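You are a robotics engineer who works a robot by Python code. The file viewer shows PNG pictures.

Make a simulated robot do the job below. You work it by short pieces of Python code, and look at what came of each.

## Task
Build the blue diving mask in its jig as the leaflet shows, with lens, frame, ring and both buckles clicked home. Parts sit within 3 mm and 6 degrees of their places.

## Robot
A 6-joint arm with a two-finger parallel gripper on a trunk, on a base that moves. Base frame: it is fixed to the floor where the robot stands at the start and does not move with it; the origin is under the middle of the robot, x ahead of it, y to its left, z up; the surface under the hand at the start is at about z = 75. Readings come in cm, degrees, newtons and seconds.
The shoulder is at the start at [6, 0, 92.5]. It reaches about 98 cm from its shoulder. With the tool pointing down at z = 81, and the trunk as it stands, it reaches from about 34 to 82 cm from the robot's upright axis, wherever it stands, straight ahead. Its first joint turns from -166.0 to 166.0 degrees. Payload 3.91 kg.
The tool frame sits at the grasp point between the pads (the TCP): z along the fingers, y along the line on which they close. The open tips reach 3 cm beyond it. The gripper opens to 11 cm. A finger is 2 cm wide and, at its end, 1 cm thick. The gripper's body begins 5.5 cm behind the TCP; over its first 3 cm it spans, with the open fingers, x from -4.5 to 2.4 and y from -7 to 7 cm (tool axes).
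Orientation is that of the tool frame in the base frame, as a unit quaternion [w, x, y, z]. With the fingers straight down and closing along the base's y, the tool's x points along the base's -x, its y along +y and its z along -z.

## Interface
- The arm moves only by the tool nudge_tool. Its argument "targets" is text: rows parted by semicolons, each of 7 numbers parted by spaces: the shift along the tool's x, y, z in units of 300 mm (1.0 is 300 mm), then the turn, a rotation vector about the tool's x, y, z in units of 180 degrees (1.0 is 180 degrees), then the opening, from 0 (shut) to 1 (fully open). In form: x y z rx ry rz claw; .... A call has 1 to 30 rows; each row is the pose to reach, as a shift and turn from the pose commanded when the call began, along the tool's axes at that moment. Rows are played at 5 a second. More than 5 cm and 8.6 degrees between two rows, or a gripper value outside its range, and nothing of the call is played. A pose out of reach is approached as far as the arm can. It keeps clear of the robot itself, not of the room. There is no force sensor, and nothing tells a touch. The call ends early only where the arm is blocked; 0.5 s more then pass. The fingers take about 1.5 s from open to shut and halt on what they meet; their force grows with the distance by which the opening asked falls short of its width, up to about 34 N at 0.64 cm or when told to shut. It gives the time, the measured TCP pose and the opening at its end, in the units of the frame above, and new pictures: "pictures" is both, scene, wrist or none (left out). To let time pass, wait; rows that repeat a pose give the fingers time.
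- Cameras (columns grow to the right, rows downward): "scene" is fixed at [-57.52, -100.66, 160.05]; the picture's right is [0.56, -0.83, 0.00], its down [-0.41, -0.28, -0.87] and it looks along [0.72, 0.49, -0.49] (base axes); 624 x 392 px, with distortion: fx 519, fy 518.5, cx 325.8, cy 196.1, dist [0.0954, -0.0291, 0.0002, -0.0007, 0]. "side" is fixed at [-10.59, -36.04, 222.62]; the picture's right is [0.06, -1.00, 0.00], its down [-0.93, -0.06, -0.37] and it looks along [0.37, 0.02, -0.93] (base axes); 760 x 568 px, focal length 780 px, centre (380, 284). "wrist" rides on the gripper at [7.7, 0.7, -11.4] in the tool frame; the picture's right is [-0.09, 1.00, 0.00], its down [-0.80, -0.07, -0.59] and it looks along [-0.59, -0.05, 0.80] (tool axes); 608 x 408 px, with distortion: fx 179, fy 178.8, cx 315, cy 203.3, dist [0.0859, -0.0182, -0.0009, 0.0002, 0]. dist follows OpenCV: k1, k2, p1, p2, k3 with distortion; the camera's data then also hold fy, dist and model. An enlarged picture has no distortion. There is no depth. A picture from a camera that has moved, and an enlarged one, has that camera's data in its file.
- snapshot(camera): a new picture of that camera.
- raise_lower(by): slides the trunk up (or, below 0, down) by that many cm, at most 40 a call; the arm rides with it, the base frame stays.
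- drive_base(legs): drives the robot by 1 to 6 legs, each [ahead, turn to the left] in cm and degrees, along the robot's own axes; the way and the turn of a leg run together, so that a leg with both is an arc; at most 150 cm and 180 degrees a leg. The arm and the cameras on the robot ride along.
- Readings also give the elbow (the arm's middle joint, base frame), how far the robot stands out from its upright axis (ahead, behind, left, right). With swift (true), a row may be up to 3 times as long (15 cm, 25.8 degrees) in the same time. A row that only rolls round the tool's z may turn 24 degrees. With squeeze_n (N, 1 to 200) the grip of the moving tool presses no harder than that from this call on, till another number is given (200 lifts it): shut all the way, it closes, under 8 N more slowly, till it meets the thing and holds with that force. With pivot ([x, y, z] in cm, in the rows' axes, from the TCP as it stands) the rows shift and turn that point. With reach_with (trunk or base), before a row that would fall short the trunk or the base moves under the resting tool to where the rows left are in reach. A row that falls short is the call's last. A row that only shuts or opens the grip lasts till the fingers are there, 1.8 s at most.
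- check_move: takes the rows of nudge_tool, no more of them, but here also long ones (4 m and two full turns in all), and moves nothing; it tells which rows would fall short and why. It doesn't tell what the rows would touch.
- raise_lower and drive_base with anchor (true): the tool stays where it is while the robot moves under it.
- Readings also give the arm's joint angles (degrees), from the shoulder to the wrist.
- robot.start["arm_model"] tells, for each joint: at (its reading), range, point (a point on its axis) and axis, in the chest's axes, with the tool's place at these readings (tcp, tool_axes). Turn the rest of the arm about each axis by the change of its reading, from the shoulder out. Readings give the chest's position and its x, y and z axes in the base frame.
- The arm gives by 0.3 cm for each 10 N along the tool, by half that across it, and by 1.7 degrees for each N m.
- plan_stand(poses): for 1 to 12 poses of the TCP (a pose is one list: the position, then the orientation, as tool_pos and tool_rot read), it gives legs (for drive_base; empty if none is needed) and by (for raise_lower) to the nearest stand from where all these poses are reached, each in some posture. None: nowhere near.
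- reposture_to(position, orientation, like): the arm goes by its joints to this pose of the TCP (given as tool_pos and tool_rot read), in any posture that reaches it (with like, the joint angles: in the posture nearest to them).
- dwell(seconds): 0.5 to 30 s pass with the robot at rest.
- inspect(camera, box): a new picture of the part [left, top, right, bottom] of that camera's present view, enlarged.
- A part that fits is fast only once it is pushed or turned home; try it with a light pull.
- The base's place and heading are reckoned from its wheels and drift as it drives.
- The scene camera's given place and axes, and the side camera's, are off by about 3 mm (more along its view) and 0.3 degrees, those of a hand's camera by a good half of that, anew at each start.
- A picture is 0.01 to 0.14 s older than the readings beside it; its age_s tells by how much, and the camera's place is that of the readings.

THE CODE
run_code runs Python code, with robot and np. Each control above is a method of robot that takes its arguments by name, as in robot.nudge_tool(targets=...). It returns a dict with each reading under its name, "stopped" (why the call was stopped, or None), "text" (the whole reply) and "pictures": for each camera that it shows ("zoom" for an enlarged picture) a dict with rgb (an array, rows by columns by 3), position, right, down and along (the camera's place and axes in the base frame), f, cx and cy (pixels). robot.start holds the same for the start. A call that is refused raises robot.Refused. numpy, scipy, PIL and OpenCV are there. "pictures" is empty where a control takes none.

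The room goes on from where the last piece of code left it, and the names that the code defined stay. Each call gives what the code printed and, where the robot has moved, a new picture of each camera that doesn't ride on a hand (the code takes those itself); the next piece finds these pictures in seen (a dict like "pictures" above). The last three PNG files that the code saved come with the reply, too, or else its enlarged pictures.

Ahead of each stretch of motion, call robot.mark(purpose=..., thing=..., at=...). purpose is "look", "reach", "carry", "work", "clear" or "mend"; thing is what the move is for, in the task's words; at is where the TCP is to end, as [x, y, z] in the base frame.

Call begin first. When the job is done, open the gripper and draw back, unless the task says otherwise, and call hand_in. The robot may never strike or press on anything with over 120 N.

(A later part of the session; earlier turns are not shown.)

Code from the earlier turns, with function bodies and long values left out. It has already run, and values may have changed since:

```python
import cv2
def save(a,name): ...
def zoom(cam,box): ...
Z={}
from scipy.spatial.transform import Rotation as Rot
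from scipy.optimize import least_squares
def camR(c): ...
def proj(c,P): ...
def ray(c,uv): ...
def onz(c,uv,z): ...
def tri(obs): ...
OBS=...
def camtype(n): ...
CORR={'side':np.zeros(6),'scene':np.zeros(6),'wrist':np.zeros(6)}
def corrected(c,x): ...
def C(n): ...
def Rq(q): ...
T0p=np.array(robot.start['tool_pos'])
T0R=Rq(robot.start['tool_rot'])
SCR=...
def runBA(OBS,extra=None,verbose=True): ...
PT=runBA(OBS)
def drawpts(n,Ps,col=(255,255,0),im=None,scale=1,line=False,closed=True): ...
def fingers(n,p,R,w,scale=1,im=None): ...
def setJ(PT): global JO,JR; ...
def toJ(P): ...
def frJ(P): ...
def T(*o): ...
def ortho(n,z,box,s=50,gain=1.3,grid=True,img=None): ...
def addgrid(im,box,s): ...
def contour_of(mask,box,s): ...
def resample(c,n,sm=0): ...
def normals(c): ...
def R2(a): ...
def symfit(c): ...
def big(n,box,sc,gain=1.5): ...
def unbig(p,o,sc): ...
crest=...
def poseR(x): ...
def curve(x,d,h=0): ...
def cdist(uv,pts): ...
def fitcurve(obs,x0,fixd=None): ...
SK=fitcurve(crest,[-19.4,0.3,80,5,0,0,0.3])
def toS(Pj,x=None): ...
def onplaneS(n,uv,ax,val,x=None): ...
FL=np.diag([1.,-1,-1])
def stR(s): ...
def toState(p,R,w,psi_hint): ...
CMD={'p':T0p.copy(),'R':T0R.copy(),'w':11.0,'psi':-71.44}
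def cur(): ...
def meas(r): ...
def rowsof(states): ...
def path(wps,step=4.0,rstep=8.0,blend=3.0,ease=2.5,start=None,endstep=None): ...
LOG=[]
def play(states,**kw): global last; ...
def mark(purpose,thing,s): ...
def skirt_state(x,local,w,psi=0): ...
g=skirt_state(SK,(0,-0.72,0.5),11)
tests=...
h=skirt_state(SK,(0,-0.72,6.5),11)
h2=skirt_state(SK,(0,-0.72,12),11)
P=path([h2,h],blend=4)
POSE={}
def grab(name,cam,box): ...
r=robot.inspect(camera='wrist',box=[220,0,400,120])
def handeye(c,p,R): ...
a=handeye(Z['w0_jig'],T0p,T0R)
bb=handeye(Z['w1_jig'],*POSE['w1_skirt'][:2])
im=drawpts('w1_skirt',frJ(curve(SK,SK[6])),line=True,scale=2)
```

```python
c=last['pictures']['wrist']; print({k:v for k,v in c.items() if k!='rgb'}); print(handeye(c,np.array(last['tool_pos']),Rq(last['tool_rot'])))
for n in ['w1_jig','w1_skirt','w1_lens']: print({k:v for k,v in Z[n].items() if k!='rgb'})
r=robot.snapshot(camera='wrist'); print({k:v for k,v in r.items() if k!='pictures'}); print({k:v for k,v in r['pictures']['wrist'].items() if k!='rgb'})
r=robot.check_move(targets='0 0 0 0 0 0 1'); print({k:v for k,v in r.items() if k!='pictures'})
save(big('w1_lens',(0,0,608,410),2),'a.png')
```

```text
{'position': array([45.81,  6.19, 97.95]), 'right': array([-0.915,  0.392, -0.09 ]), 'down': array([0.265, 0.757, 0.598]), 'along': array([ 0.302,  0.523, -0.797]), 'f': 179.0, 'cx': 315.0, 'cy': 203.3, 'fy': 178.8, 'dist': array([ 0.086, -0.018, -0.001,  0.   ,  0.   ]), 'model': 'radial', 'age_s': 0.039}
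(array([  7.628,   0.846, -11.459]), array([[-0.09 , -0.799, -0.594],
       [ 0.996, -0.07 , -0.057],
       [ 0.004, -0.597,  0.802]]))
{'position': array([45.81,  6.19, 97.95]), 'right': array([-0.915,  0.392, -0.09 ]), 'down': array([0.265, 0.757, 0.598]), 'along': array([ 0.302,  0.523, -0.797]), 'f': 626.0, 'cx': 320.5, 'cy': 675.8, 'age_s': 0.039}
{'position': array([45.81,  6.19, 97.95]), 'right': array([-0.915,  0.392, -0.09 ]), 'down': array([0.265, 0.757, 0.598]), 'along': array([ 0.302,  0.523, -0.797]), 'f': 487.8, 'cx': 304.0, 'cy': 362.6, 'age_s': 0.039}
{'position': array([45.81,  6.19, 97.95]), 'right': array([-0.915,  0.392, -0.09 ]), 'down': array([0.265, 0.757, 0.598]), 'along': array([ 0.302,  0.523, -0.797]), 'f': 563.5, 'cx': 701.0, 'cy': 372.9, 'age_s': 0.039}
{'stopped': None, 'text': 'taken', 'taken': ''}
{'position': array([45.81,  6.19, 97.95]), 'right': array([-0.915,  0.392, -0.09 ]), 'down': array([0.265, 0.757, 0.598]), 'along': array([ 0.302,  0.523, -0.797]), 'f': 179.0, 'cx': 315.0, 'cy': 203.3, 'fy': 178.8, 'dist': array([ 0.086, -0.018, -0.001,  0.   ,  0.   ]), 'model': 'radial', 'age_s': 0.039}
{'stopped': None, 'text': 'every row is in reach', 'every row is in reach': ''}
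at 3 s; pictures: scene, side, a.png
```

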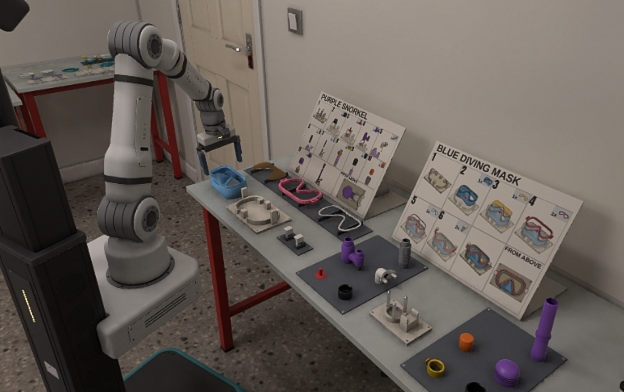

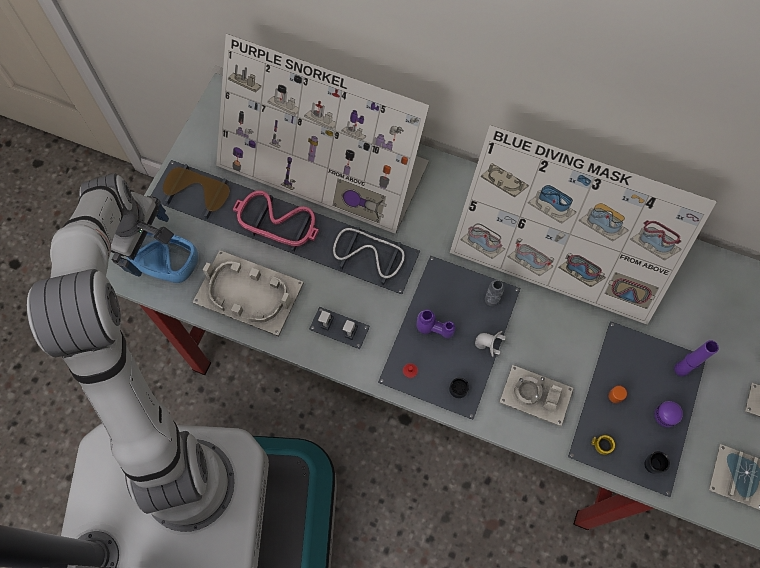

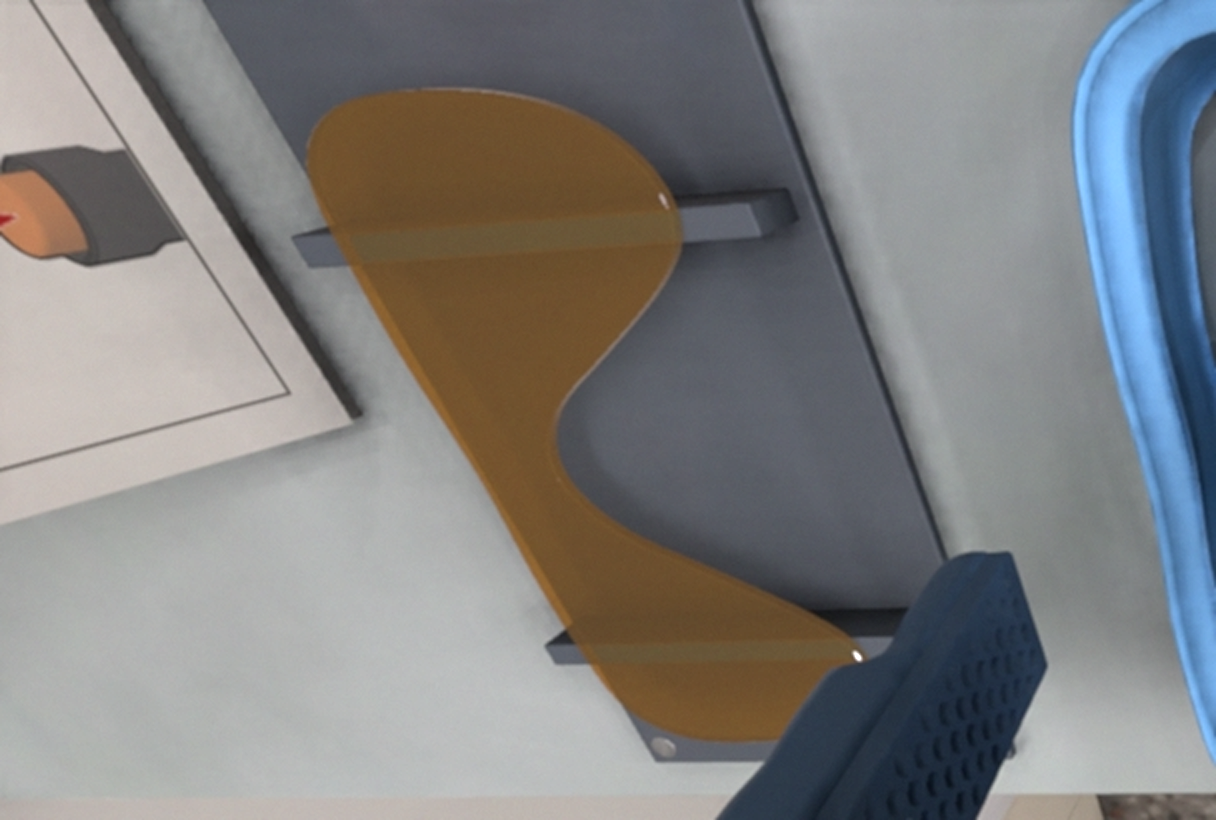

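```python
def ub2(p): return tuple((np.array(p,float)+0.5)/2-0.5)
OBS['Jfl'].append(('w1_jig',ub2((177.5,203)))); OBS['Jnl'].append(('w1_jig',ub2((1030,95.5)))); OBS['Rfl'].append(('w1_lens',ub2((664,746))))
for k,p in zip('dcba',[(452,265),(507,245.5),(636,195.5),(688,176)]): SCR[k].append(('c1_fing',ub2(p)))
HE=(np.array([7.63,0.77,-11.46]),T0R.T@camR(Z['w0_jig']))   # nominal hand-eye
def station(n): return n.split('_')[0][1:] or '0'
STN={'0':('w0_jig',T0p,T0R),'1':('w1_jig',)+POSE['w1_skirt'][:2]}
SN={}
def toolfromcam(c):
    R=camR(c)@HE[1].T; return np.array(c['position'])-R@HE[0],R
def stpose(st,sn):
    p,R=toolfromcam(Z[STN[st][0]]); x=sn.get(st,np.zeros(6)); return p+R@x[:3],R@Rot.from_rotvec(np.radians(x[3:])).as_matrix()
def camof(n,cr,sn):
    c=Z[n]
    if n[0]=='w' and station(n) in sn:
        p,R=stpose(station(n),sn); c=dict(c); c['position']=p+R@HE[0]; c['right'],c['down'],c['along']=(R@HE[1]).T
    return corrected(c,cr[camtype(n)])
def C(n): return camof(n,CORR,SN)
def runBA(verbose=True,sp_=0.025,sr_=0.06):
    names=list(OBS); sts=list(STN); ns=len(sts)
    P0=np.array([tri([(C(n),uv) for n,uv in OBS[k]])[0] for k in names])
    x0=np.r_[CORR['side'],CORR['scene'],CORR['wrist'],2.26,-6.4,2.5,4.55,np.zeros(6*ns),P0.ravel()]
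    def unpack(x): return {'side':x[:6],'scene':x[6:12],'wrist':x[12:18]},x[18:22],dict(zip(sts,x[22:22+6*ns].reshape(-1,6))),x[22+6*ns:].reshape(-1,3)
    def res(x):
        cr,s,sn,P=unpack(x); r=[]; cc={}
        def cam(n):
            if n not in cc: cc[n]=camof(n,cr,sn)
            return cc[n]
        for k,p in zip(names,P):
            for n,uv in OBS[k]: r+=list((proj(cam(n),p)[0]-uv)/0.6)
        for k,y in zip('abcd',[-s[3],-s[2],s[2],s[3]]):
            for n,uv in SCR[k]:
                tp,tR=stpose(station(n),sn); r+=list((proj(cam(n),tp+tR@np.array([s[0],y,s[1]]))[0]-uv)/1.0)
        for g in ['J','BR']:
            zz=np.array([p[2] for k,p in zip(names,P) if k[0] in g and len(k)==3]); r+=list((zz-zz.mean())/0.01)
        for c,sp,sr in [('side',0.25,0.25),('scene',0.25,0.25),('wrist',0.13,0.15)]:
            r+=list(cr[c][:3]/np.array([sp,sp,2*sp]))+list(cr[c][3:]/sr)
        for st in sts: r+=list(sn[st][:3]/sp_)+list(sn[st][3:]/sr_)
        return np.array(r)
    o=least_squares(res,x0,loss='soft_l1',f_scale=2); cr,s,sn,P=unpack(o.x); sd=unpack(np.sqrt(np.diag(np.linalg.inv(o.jac.T@o.jac))))
    CORR.update(cr); SN.clear(); SN.update(sn); PT=dict(zip(names,P))
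    if verbose:
        print('cost',o.cost,len(o.fun),'max',np.abs(o.fun).max()); print(CORR,sd[0]['wrist']); print('screw',s); print(SN)
        for k in ['Jfl','Jnr','Bnl','Rfl','Rfr']: print(k,PT[k],sd[3][names.index(k)])
    return PT
PT=runBA(); setJ(PT)
for k in PT: print(k,toJ(PT[k]))
crest['w1_skirt']=unbig([(550,48),(440,58),(360,105),(330,190),(345,310),(375,430),(400,540),(420,650),(460,755),(550,787),(680,772),(750,735),(764,690),(735,645),(640,595),(540,548),(508,490),(545,420),(640,345),(730,275),(768,190),(735,100),(660,62)],(0,0),2)
SK=fitcurve(crest,SK)
im=drawpts('w1_skirt',frJ(curve(SK,SK[6])),line=True,scale=2); save(fingers('w1_skirt',*stpose('1',SN),11,scale=2,im=im),'b.png')
print(cur(),toState(*stpose('1',SN),11,0),meas(last))
```

```text
cost 13.906839797438177 138 max 1.8521922044802372
{'side': array([-0.071, -0.024, -0.44 , -0.027,  0.012,  0.05 ]), 'scene': array([ 0.031,  0.031,  0.422, -0.156,  0.004,  0.164]), 'wrist': array([-0.19 , -0.058, -0.187, -0.06 ,  0.053, -0.014])} [0.017 0.09  0.147 0.071 0.072 0.072]
screw [ 2.389 -6.511  2.514  4.575]
{'0': array([-0.006,  0.007, -0.003, -0.025, -0.033,  0.014]), '1': array([ 0.009,  0.004,  0.003,  0.017,  0.018, -0.023])}
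Jfl [52.662  0.631 75.856] [0.046 0.045 0.178]
Jnr [ 36.363 -12.675  75.86 ] [0.058 0.057 0.178]
Bnl [ 37.816 -19.687  75.469] [0.064 0.064 0.178]
Rfl [73.55  14.191 75.468] [0.071 0.06  0.178]
Rfr [ 55.473 -39.649  75.469] [0.089 0.097 0.179]
[44.52  -6.022  0.   ] -108.55735300017255
Jfl [-8.899  5.601 75.856]
Jfr [ 8.894  5.612 75.857]
Jnr [ 8.903 -5.615 75.86 ]
Jnl [-8.898 -5.598 75.859]
Bfl [15.099  1.995 75.467]
Bfr [24.896  1.98  75.467]
Bnr [24.891 -2.003 75.468]
Bnl [15.087 -2.006 75.469]
Rfl [-28.401  21.088  75.468]
Rnl [-28.391  11.871  75.468]
Rfr [28.392 21.086 75.469]
Rnr [28.394 11.883 75.465]
[-19.465   0.359  80.39    5.456   0.407   0.378   0.147] 1.5136682053170074 [0.014 0.015 0.001 0.555 0.246 0.211 0.011]
[-19.481  -0.792  86.623   5.312   0.099   0.271  11.   ] [-19.609  -0.938  86.592   5.162  -0.051   0.519  11.   ] [-19.594  -0.902  86.58    4.959  -0.152   0.56   11.   ]
at 3 s; pictures: b.png
```

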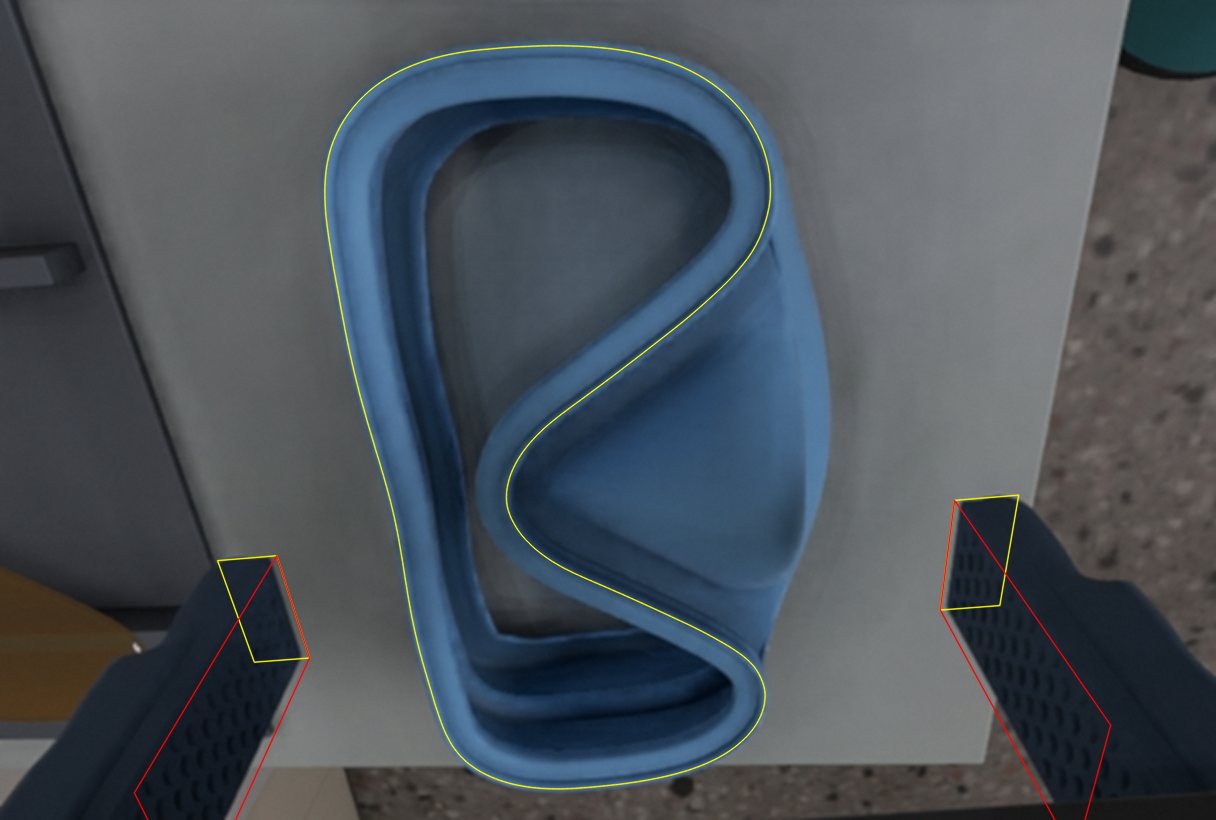

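```python
grab('w1_fl','wrist',[190,160,292,228]); grab('w1_fr','wrist',[355,150,457,218]); grab('c1_tips','scene',[196,150,256,188])
save(big('w1_fl',(0,0,608,410),2,2.5),'a.png');save(big('w1_fr',(0,0,608,410),2,2.5),'b.png');save(big('c1_tips',(0,0,624,388),2,2),'c.png')
```

```text
at 3 s; pictures: a.png, b.png, c.png
```

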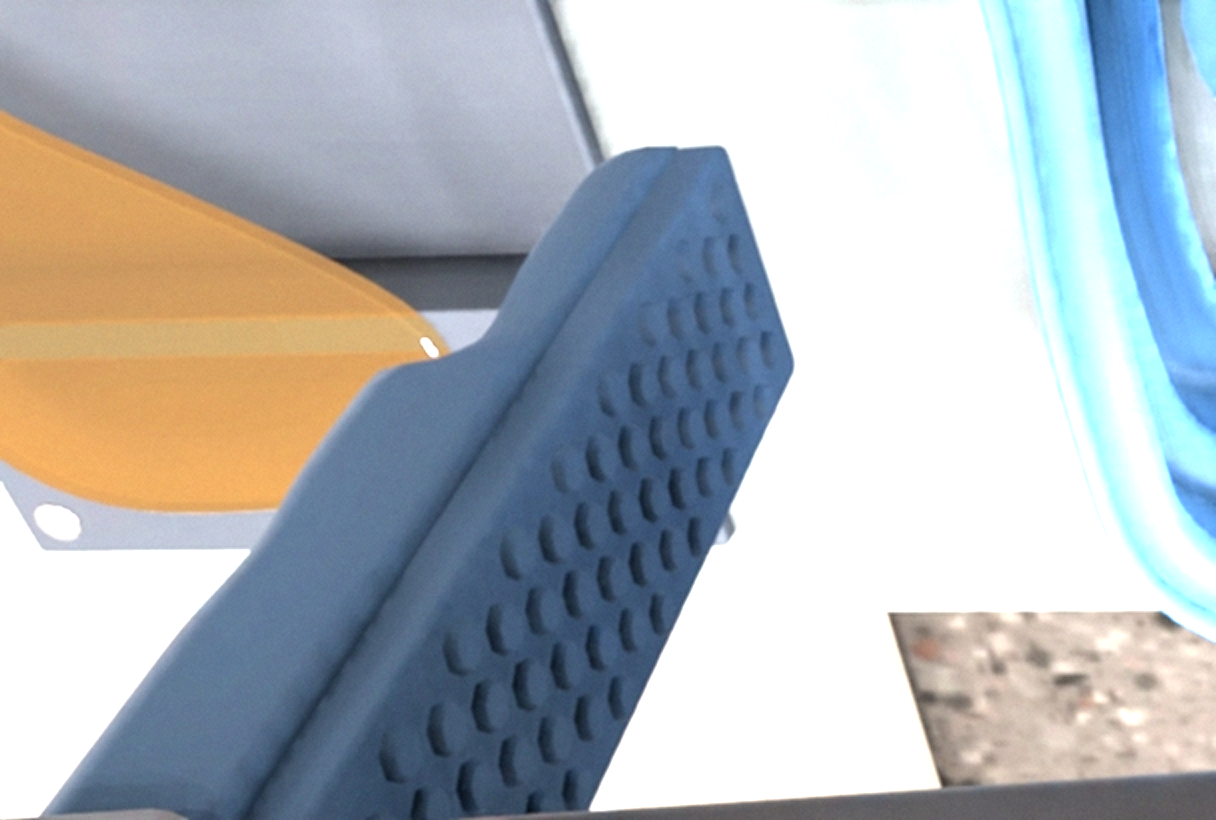

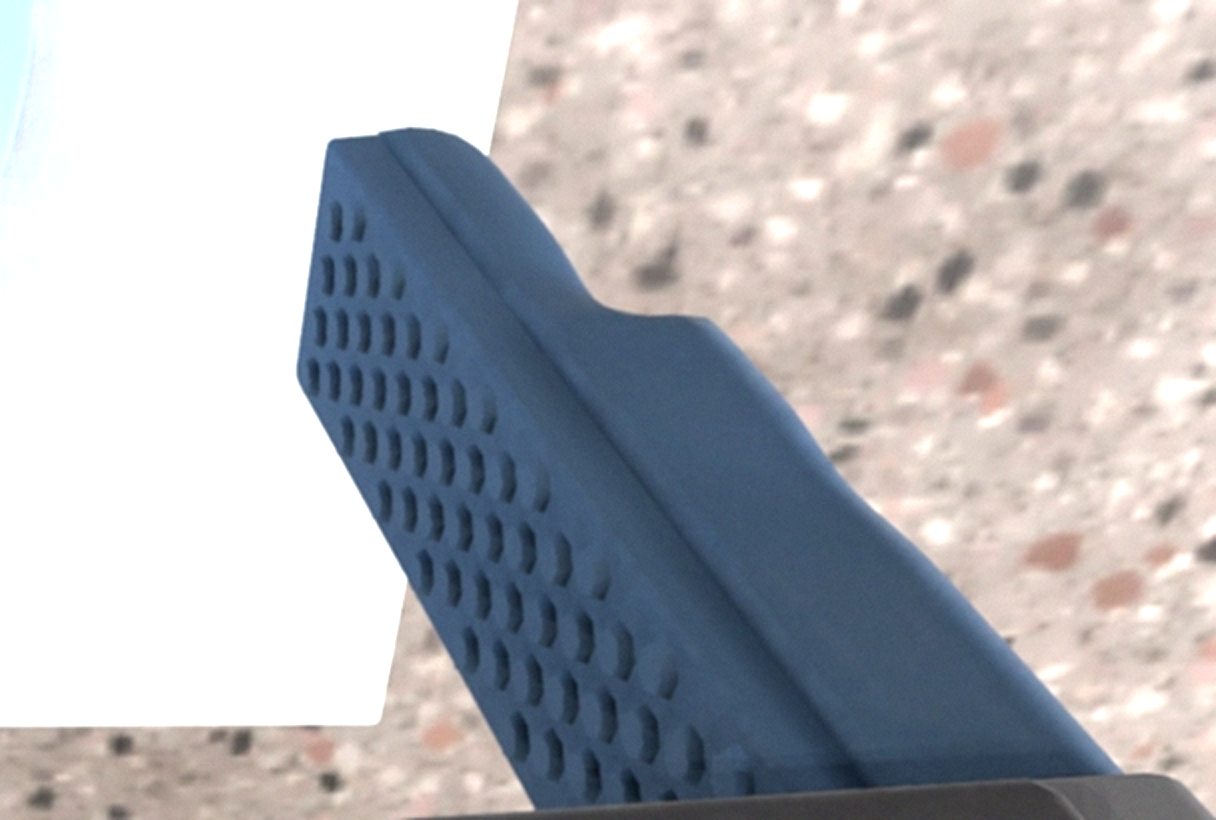

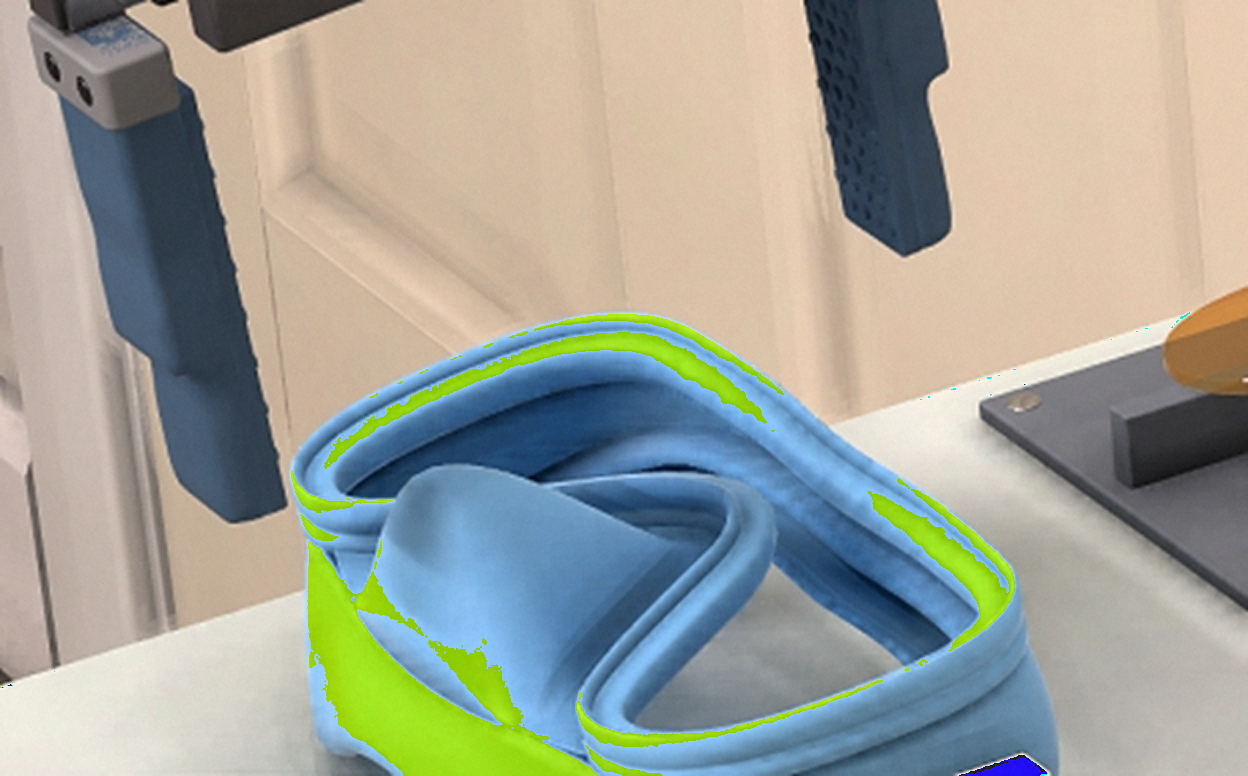

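```python
def big(n,box,sc,gain=1.5):
    im=Z[n]['rgb'][box[1]:box[3],box[0]:box[2]]; return np.clip(cv2.resize(im,None,fx=sc,fy=sc,interpolation=cv2.INTER_CUBIC).astype(float)*gain,0,255).astype(np.uint8)
TIP=[('w1_fl',1,-1,11,ub2((724,145))),('w1_fl',-1,-1,11,ub2((795,368))),('w1_fr',1,1,11,ub2((329,141))),('w1_fr',-1,1,11,ub2((297,378))),
('c1_tips',1,1,11,ub2((287,507))),('c1_tips',1,-1,11,ub2((903,257))),('c1_tips',-1,-1,11,ub2((845,217)))]
def runBA(verbose=True,sp_=0.025,sr_=0.06):
    global TIPG
    names=list(OBS); sts=list(STN); ns=len(sts)
    P0=np.array([tri([(C(n),uv) for n,uv in OBS[k]])[0] for k in names])
    x0=np.r_[CORR['side'],CORR['scene'],CORR['wrist'],2.26,-6.4,2.5,4.55,0.95,0.04,0.0,np.zeros(6*ns),P0.ravel()]
    def unpack(x): return {'side':x[:6],'scene':x[6:12],'wrist':x[12:18]},x[18:25],dict(zip(sts,x[25:25+6*ns].reshape(-1,6))),x[25+6*ns:].reshape(-1,3)
    def res(x):
        cr,s,sn,P=unpack(x); r=[]; cc={}; sp={st:stpose(st,sn) for st in sts}
        def cam(n):
            if n not in cc: cc[n]=camof(n,cr,sn)
            return cc[n]
        for k,p in zip(names,P):
            for n,uv in OBS[k]: r+=list((proj(cam(n),p)[0]-uv)/0.6)
        for k,y in zip('abcd',[-s[3],-s[2],s[2],s[3]]):
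            for n,uv in SCR[k]:
                tp,tR=sp[station(n)]; r+=list((proj(cam(n),tp+tR@np.array([s[0],y,s[1]]))[0]-uv)/1.0)
        for n,sx,sy,w,uv in TIP:
            tp,tR=sp[station(n)]; r+=list((proj(cam(n),tp+tR@np.array([sx*s[4],sy*(w/2+s[5]),3-s[6]]))[0]-uv)/1.2)
        r+=[(s[5]-0.04)/0.03,s[6]/0.03]
        for g in ['J','BR']:
            zz=np.array([p[2] for k,p in zip(names,P) if k[0] in g and len(k)==3]); r+=list((zz-zz.mean())/0.01)
        for c,sp2,sr in [('side',0.25,0.25),('scene',0.25,0.25),('wrist',0.13,0.15)]:
            r+=list(cr[c][:3]/np.array([sp2,sp2,2*sp2]))+list(cr[c][3:]/sr)
        for st in sts: r+=list(sn[st][:3]/sp_)+list(sn[st][3:]/sr_)
        return np.array(r)
    o=least_squares(res,x0,loss='soft_l1',f_scale=2); cr,s,sn,P=unpack(o.x); sd=unpack(np.sqrt(np.diag(np.linalg.inv(o.jac.T@o.jac))))
    CORR.update(cr); SN.clear(); SN.update(sn); PT=dict(zip(names,P)); TIPG=s[4:]
    if verbose:
        print('cost',o.cost,len(o.fun),'max',np.abs(o.fun).max()); print(CORR,sd[0]['wrist']); print('screw/tip',s); print(SN)
        for k in ['Jfl','Jnr','Bnl','Rfl','Rfr']: print(k,PT[k],sd[3][names.index(k)])
    return PT
PT=runBA(); setJ(PT)
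SK=fitcurve(crest,SK+0.001)
print(cur(),toState(*stpose('1',SN),11,0),meas(last))
print('postR top',T(('s_jig',(577,342)),('c_jig',(327,143)),('w0_jig',(98,187))),'blk',T(('s_jig',(426,203)),('c_jig',(310,103)),('w0_jig',(270,282))))
print('postL top',T(('w1_jig',ub2((416,107))),('c_jig',(204,17)),('s_jig',(130,117))),T(('w1_jig',ub2((577,82))),('c_jig',(168,19)),('s_jig',(108,161))))
```

```text
cost 16.212027830426646 154 max 1.6628370359505122
{'side': array([-0.075, -0.058, -0.265, -0.029, -0.003,  0.019]), 'scene': array([ 0.076,  0.043,  0.574, -0.16 , -0.017,  0.155]), 'wrist': array([-0.192, -0.067, -0.097, -0.048,  0.076, -0.046])} [0.017 0.028 0.054 0.069 0.059 0.056]
screw/tip [ 2.357 -6.445  2.507  4.565  0.968  0.088  0.001]
{'0': array([-0.002,  0.015, -0.002, -0.041, -0.034,  0.019]), '1': array([ 0.016, -0.001,  0.002,  0.024,  0.024, -0.022])}
Jfl [52.688  0.663 75.801] [0.036 0.037 0.057]
Jnr [ 36.409 -12.646  75.805] [0.049 0.05  0.057]
Bnl [ 37.865 -19.651  75.412] [0.053 0.057 0.059]
Rfl [73.556 14.226 75.41 ] [0.062 0.049 0.06 ]
Rfr [ 55.524 -39.59   75.411] [0.075 0.088 0.06 ]
[44.556 -5.992  0.   ] -108.52290332793997
[-19.451   0.358  80.334   5.472   0.378   0.375   0.144] 1.535308373199825 [0.018 0.02  0.033 0.596 0.262 0.213 0.012]
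[-19.44   -0.805  86.623   5.312   0.096   0.237  11.   ] [-19.561  -0.946  86.593   5.168  -0.06    0.484  11.   ] [-19.554  -0.916  86.58    4.959  -0.155   0.525  11.   ]
postR top (array([ 8.163, -0.516, 80.339]), array([0.025, 0.033, 0.043])) blk (array([ 0.812,  2.787, 78.15 ]), array([0.027, 0.066, 0.064]))
postL top (array([-8.943,  1.481, 79.822]), array([0.168, 0.318, 0.214])) (array([-8.941, -0.468, 80.343]), array([0.036, 0.031, 0.047]))
at 3 s; pictures: none, as the robot has not moved
```

```python
SK[4]=0.15
g=skirt_state(SK,(0.05,-0.68,0.5),11)
mark('reach','skirt',g)
P=path([g],step=2.5,ease=2)
r=play(P)
gc=g.copy(); gc[6]=0
r=play([gc],squeeze_n=12,pictures='wrist')
def look(st,items):
    for nm,cam,box in items: grab(cam[0].replace('s','c' if cam=='scene' else 's')+str(st)+'_'+nm,cam,box)
look(2,[('skirt','wrist',[170,30,460,225]),('skirt','scene',[190,145,270,205])])
print(toState(*toolfromcam(Z['w2_skirt']),0,0))
save(drawpts('w2_skirt',frJ(curve(SK,SK[6])),line=True,scale=2),'a.png');save(drawpts('c2_skirt',frJ(curve(SK,SK[6])),line=True,scale=2),'b.png')
```

```text
t 4.6 rows 5 stopped None 
 cmd [-19.396  -0.366  80.767   5.472   0.15    0.375  11.   ] 
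 got [-19.4    -0.273  80.91    5.291   0.312   0.504  11.   ] [-17.0, 22.4, 0.0, 119.4, -5.3, 33.7, -50.6] [-0.1, 0.03, 92.52]
t 6.4 rows 1 stopped None 
 cmd [-19.396  -0.366  80.767   5.472   0.15    0.375   0.   ] 
 got [-19.413  -0.267  80.88    5.288   0.316   0.597   9.32 ] [-17.0, 22.5, 0.0, 119.5, -5.2, 33.6, -50.7] [-0.1, 0.03, 92.51]
[-19.591  -0.083  80.826   5.279   0.174   0.561   0.   ]
at 6 s; pictures: scene, side, a.png, b.png
```

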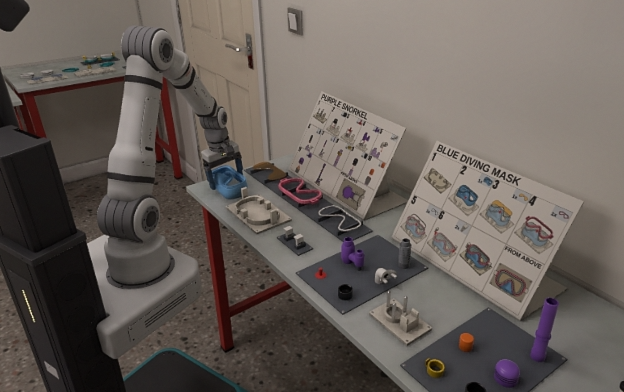

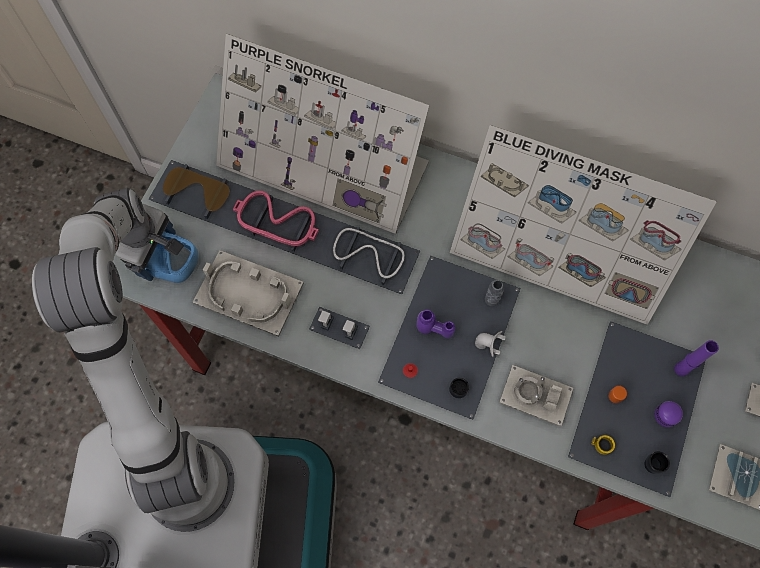

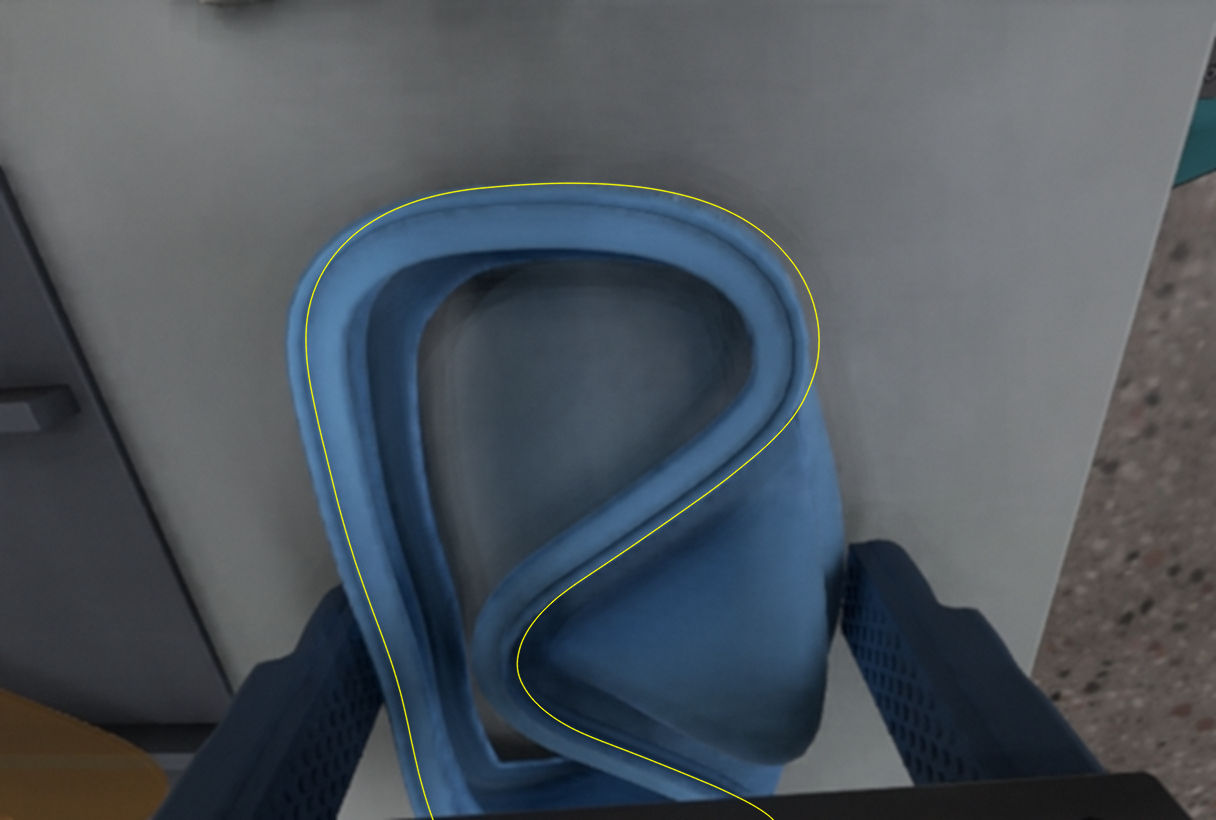

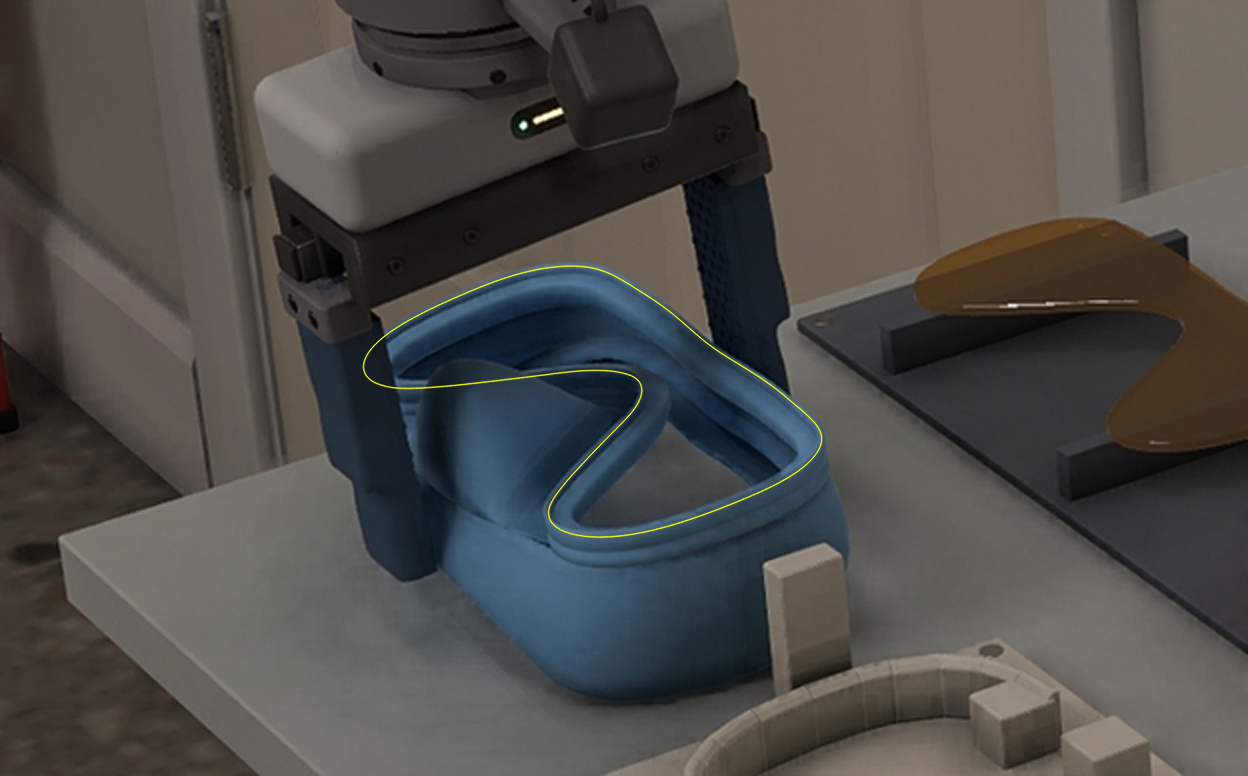

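```python
print(last['text'])
c=last['pictures']['wrist']; print({k:v for k,v in c.items() if k!='rgb'}); print({k:v for k,v in Z['w2_skirt'].items() if k!='rgb'})
scr=np.array([[2.357,y,-6.445] for y in (4.565,2.507,-2.507,-4.565)])
obs=np.array([ub2(p) for p in [(396,266),(472,235),(650,163),(723,134)]])
for nm,(p,R) in {'cam':toolfromcam(Z['w2_skirt']),'read':POSE['c2_skirt'][:2],'cmd':(CMD['p'],CMD['R'])}.items():
    print(nm,(proj(C('c2_skirt'),p+scr@R.T)-obs).ravel())
print(Z['c2_skirt']['f'])
AM=robot.start['arm_model']
def fk(q,chest):
    p=np.array(AM['tcp'],float); R=np.array(AM['tool_axes'],float).T
    for j in reversed(range(7)):
        ax=np.array(AM['axis'][j],float)
        if np.linalg.norm(ax)<0.5: continue
        Rj=Rot.from_rotvec(ax/np.linalg.norm(ax)*np.radians(q[j]-AM['at'][j])).as_matrix(); o=np.array(AM['point'][j]); p=o+Rj@(p-o); R=Rj@R
    return p+np.array(chest),R
for s,r in LOG: print(s,meas(r),toState(*fk(r['joint angles'],r['chest position']),0,0))
```

```text
time: 6.4
tool_pos: [50.47, 12.5, 80.88]
tool_rot: [0.029, -0.588, 0.808, -0.036]
grip_width: 9.32
joint angles: [-17.0, 22.5, 0.0, 119.5, -5.2, 33.6, -50.7]
elbow: [24.06, 5.34, 127.96]
joints allow a turn about the tool's z of: [220.0, -120.0]
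trunk travel left (down, up): [-35.0, 26.0]
robot x, y, heading: [0.07, -0.62, 0.2]
stands out: [56.7, 26.0, 26.3, 26.3]
chest position: [-0.1, 0.03, 92.51]
chest axes: [[1.0, 0.0, -0.0002], [0.0, 1.0, -0.0001], [0.0002, 0.0001, 1.0]]
{'position': array([46.61,  5.89, 92.15]), 'right': array([-0.916,  0.39 , -0.092]), 'down': array([0.262, 0.756, 0.601]), 'along': array([ 0.304,  0.526, -0.794]), 'f': 179.0, 'cx': 315.0, 'cy': 203.3, 'fy': 178.8, 'dist': array([ 0.086, -0.018, -0.001,  0.   ,  0.   ]), 'model': 'radial', 'age_s': 0.027}
{'position': array([46.61,  5.89, 92.15]), 'right': array([-0.916,  0.39 , -0.092]), 'down': array([0.262, 0.756, 0.601]), 'along': array([ 0.304,  0.526, -0.794]), 'f': 392.5, 'cx': 304.0, 'cy': 360.1, 'age_s': 0.027}
cam [ 4.392 -3.073  3.664 -2.483  3.616 -2.067  2.885 -1.875]
read [ 2.717 -1.513  2.043 -0.971  2.12  -0.668  1.438 -0.522]
cmd [ 0.43   1.329 -0.181  1.795  0.064  1.908 -0.543  1.976]
3365.1
[-19.465  -0.955  86.623   5.312   0.1     0.278  11.   ] [-19.554  -0.916  86.58    4.959  -0.155   0.525  11.   ] [-19.438  -1.038  86.624   5.134  -0.09    0.522   0.   ]
[-19.396  -0.366  80.767   5.472   0.15    0.375  11.   ] [-19.4    -0.273  80.91    5.291   0.312   0.504  11.   ] [-19.429  -0.329  80.936   5.466   0.285   0.404   0.   ]
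[-19.396  -0.366  80.767   5.472   0.15    0.375   0.   ] [-19.413  -0.267  80.88    5.288   0.316   0.597   9.32 ] [-19.408  -0.398  80.799   5.345   0.276   0.431   0.   ]
at 6 s; pictures: none, as the robot has not moved
```

```python
look(2,[('all','wrist',[60,0,460,240]),('top','wrist',[190,0,420,70])])
save(big('w2_all',(0,0,608,410),2,1.3),'a.png');save(big('w2_top',(0,0,608,410),2,1.3),'b.png')
```

```text
at 6 s; pictures: a.png, b.png
```

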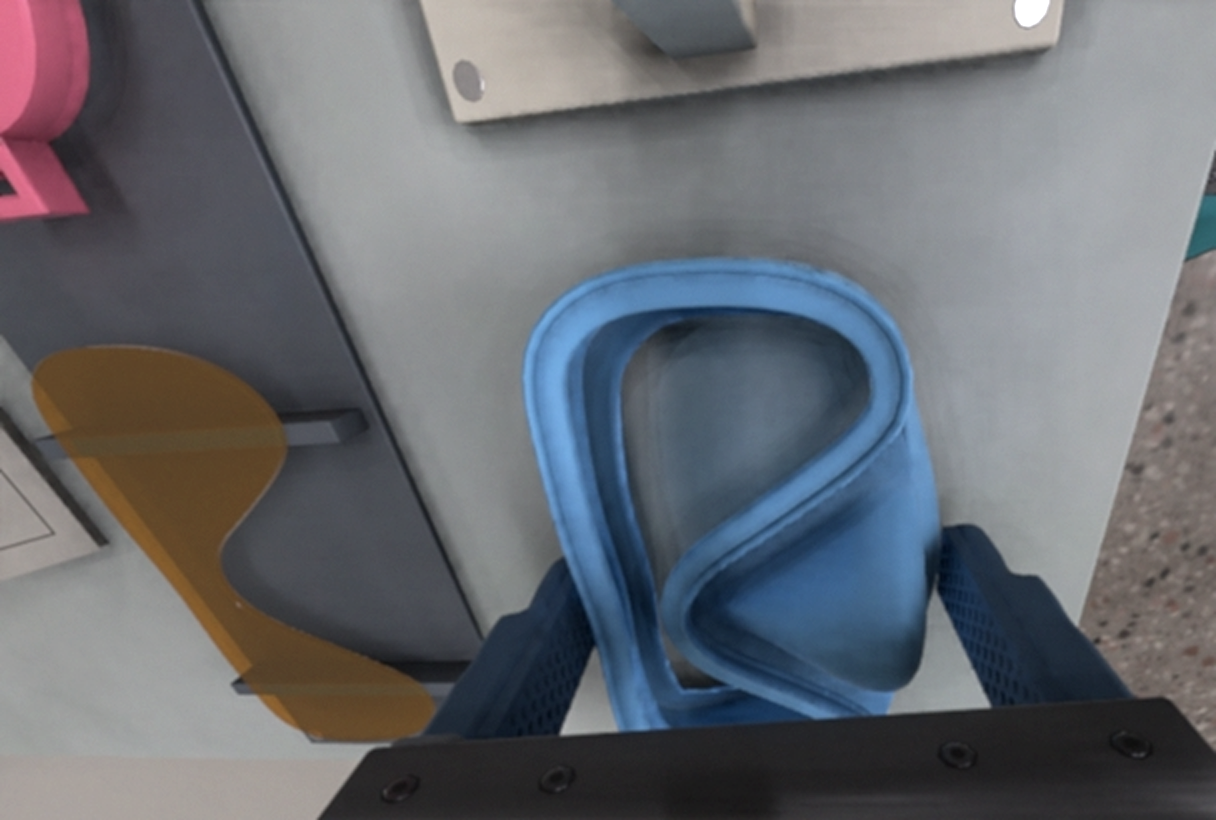

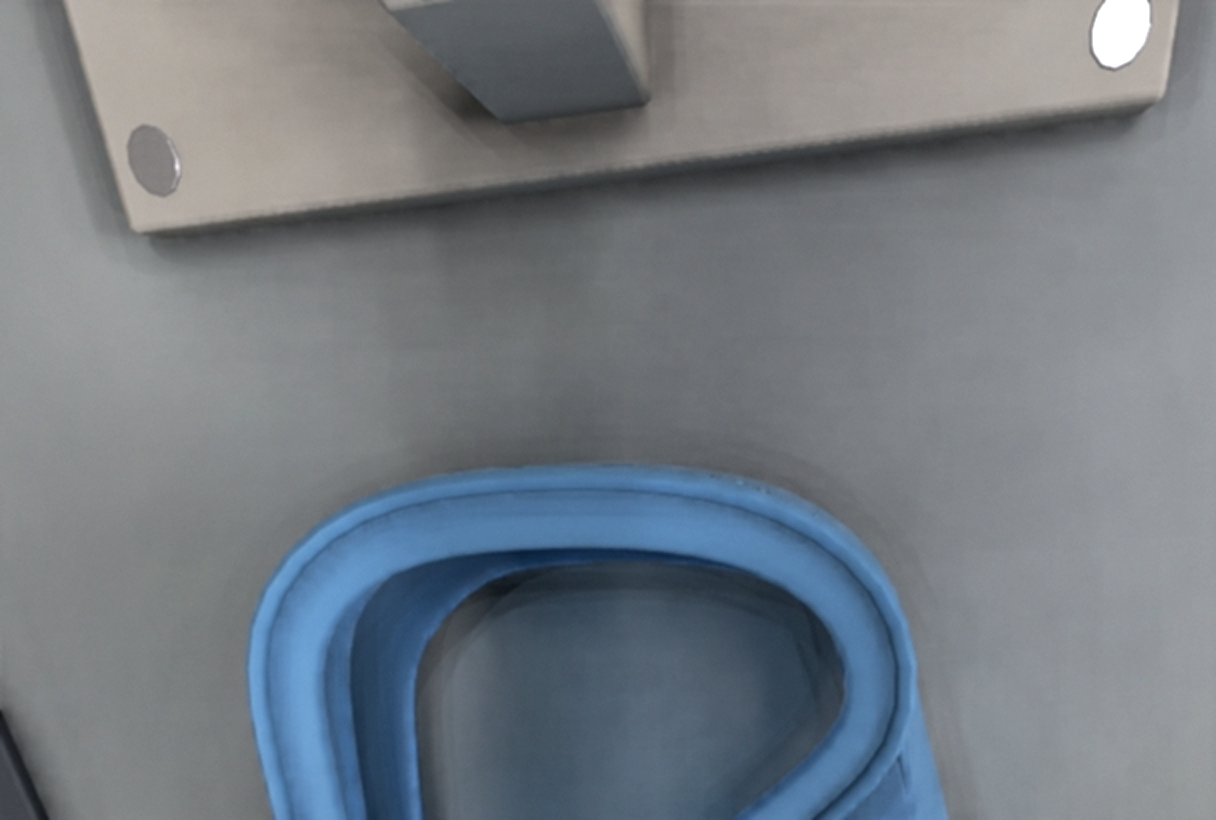

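```python
OBS['Jfl'].append(('w2_top',ub2((154,160)))); OBS['Jnl'].append(('w2_top',ub2((1120,29.5))))
OBS['leaf']=[('s_lens',(489.5,135.5)),('w0_lens',(261,325)),('w1_lens',ub2((355,420))),('w2_all',ub2((101,546.5)))]
for k,p in zip('dcba',[(396,266),(472,235),(650,163),(723,134)]): SCR[k].append(('c2_skirt',ub2(p)))
STN['2']=('w2_skirt',)+POSE['w2_skirt'][:2]
CMDS={'0':(T0p,T0R),'1':(frJ([0,0,0])*0+np.array([0,0,0]),None)}
def avgpose(a,b,t=0.5): return a[0]*(1-t)+b[0]*t, a[1]@Rot.from_rotvec(t*Rot.from_matrix(a[1].T@b[1]).as_rotvec()).as_matrix()
def stpose(st,sn):
    pc,Rc=toolfromcam(Z[STN[st][0]]); p=0.3*pc+0.7*STN[st][1]; R=avgpose((pc,Rc),STN[st][1:3],0.4)[1]
    x=sn.get(st,np.zeros(6)); return p+R@x[:3],R@Rot.from_rotvec(np.radians(x[3:])).as_matrix()
SN['2']=np.zeros(6)
PT=runBA(sp_=0.07,sr_=0.12); setJ(PT)
for st in STN: print(st,'true',toState(*stpose(st,SN),0,0)[:6],'\n   cam',toState(*toolfromcam(Z[STN[st][0]]),0,0)[:6],'\n   read',toState(*STN[st][1:3],0,0)[:6])
print(cur())
SK=fitcurve(crest,SK+0.001)
save(drawpts('w2_skirt',frJ(curve(SK,SK[6])),line=True,scale=2),'a.png')
```

```text
cost 18.322439127053 180 max 1.7954921722450006
{'side': array([-0.083, -0.062, -0.171, -0.021,  0.005,  0.038]), 'scene': array([ 0.037,  0.068,  0.68 , -0.146,  0.008,  0.155]), 'wrist': array([-0.183, -0.071, -0.066, -0.058,  0.045, -0.055])} [0.018 0.032 0.055 0.09  0.065 0.058]
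screw/tip [ 2.324 -6.405  2.515  4.579  0.966  0.078  0.003]
{'0': array([-0.016, -0.003, -0.019, -0.058, -0.07 ,  0.047]), '1': array([ 0.03 , -0.03 , -0.016,  0.08 ,  0.018, -0.031]), '2': array([-0.016,  0.058,  0.028,  0.011, -0.01 , -0.017])}
Jfl [52.735  0.633 75.806] [0.054 0.051 0.071]
Jnr [ 36.452 -12.664  75.811] [0.064 0.064 0.071]
Bnl [ 37.904 -19.667  75.422] [0.067 0.072 0.073]
Rfl [73.588 14.183 75.42 ] [0.083 0.064 0.074]
Rfr [ 55.541 -39.605  75.423] [0.087 0.109 0.074]
[44.599 -6.018  0.   ] -108.5478705370457
0 true [-13.421  -4.908 110.619   0.048   0.077 -71.499] 
   cam [-13.418  -4.924 110.6     0.     -0.    -71.452] 
   read [-13.418  -4.924 110.6    -0.      0.    -71.452]
1 true [-19.542  -0.955  86.603   5.15   -0.098   0.543] 
   cam [-19.588  -1.005  86.595   5.144  -0.034   0.487] 
   read [-19.564  -0.973  86.58    4.959  -0.153   0.55 ]
2 true [-19.492  -0.325  80.83    5.293   0.243   0.617] 
   cam [-19.601  -0.141  80.826   5.279   0.176   0.586] 
   read [-19.423  -0.325  80.88    5.288   0.318   0.622]
[-19.406  -0.424  80.767   5.472   0.152   0.4     0.   ]
[-19.446   0.356  80.334   5.47    0.334   0.381   0.142] 1.5541635592000318 [0.019 0.02  0.034 0.596 0.263 0.22  0.012]
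at 6 s; pictures: a.png
```

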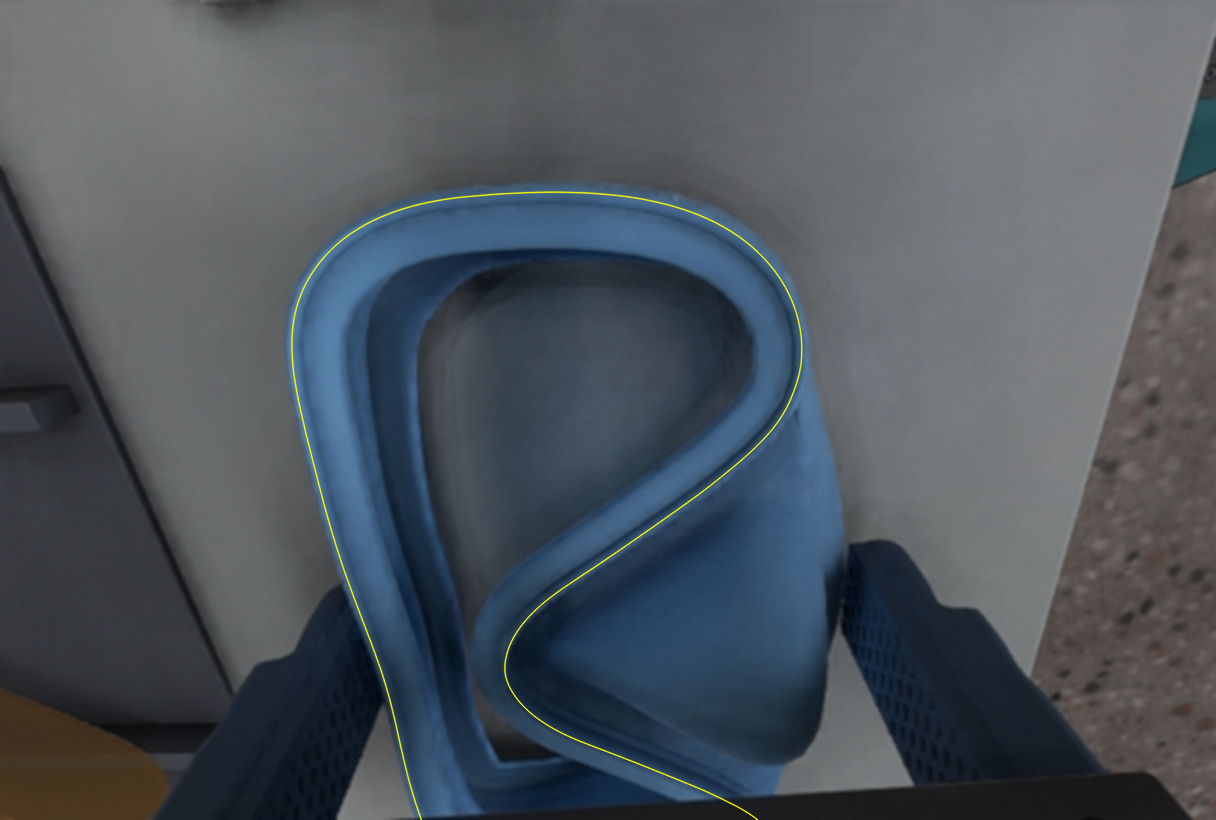

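```python
def Tm(R,p): M=np.eye(4); M[:3,:3]=R; M[:3,3]=p; return M
def Tpart(x): return Tm(JR@poseR(x),frJ(x[:3]))
def xof(M): return np.r_[toJ(M[:3,3]),Rot.from_matrix(JR.T@M[:3,:3]).as_euler('xyz',degrees=True)]
def Ttool(st): p,R=stpose(st,SN); return Tm(R,p)
def stateFor(x,G,w,psi=None):
    M=Tpart(np.array(x,float))@np.linalg.inv(G); return toState(M[:3,3],M[:3,:3],w,CMD['psi'] if psi is None else psi)
SK[4]=0.2
Gs=np.linalg.inv(Ttool('2'))@Tpart(SK); print(Gs)
tgt=stateFor([0,-0.13,81.1,0,0,0],Gs,0); hov=stateFor([0,-0.13,84.0,0,0,0],Gs,0); print(tgt,hov)
c0=cur(); up=c0.copy(); up[2]+=8.3; up[3]=3
ov=hov.copy(); ov[2]=c0[2]+8.3
mark('carry','skirt',tgt)
P=path([up,ov,hov],step=3.2,blend=[3,2.2]); print(P[:,:4])
r=play(P,pictures='wrist')
look(3,[('all','wrist',[150,0,480,230]),('jig','scene',[210,170,314,245]),('jig','side',[185,235,312,335])])
```

```text
[[ 1.     0.004 -0.     0.055]
 [ 0.004 -1.     0.003 -0.631]
 [-0.    -0.003 -1.     0.557]
 [ 0.     0.     0.     1.   ]]
[-0.052 -0.759 81.659 -0.176  0.009  0.256  0.   ] [-0.052 -0.759 84.559 -0.176  0.009  0.256  0.   ]
[[-19.406  -0.424  81.396   5.285]
 [-19.406  -0.424  83.284   4.723]
 [-19.394  -0.424  86.43    3.783]
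 [-17.745  -0.452  88.871   2.786]
 [-14.62   -0.507  89.067   2.215]
 [-11.474  -0.561  89.067   1.698]
 [ -8.328  -0.616  89.067   1.182]
 [ -5.182  -0.67   89.067   0.666]
 [ -2.036  -0.725  89.061   0.15 ]
 [ -0.057  -0.759  87.076  -0.175]
 [ -0.052  -0.759  85.188  -0.176]
 [ -0.052  -0.759  84.559  -0.176]]
t 9.2 rows 12 stopped None 
 cmd [-0.052 -0.759 84.559 -0.176  0.009  0.256  0.   ] 
 got [ 0.082 -0.615 84.68   0.027 -0.16   0.409  9.32 ] [8.7, 11.6, 0.0, 128.3, -0.1, 40.3, -80.4] [-0.1, 0.02, 92.52]
at 9 s; pictures: scene, side, 056_zoom.png, 057_zoom.png, 058_zoom.png
```

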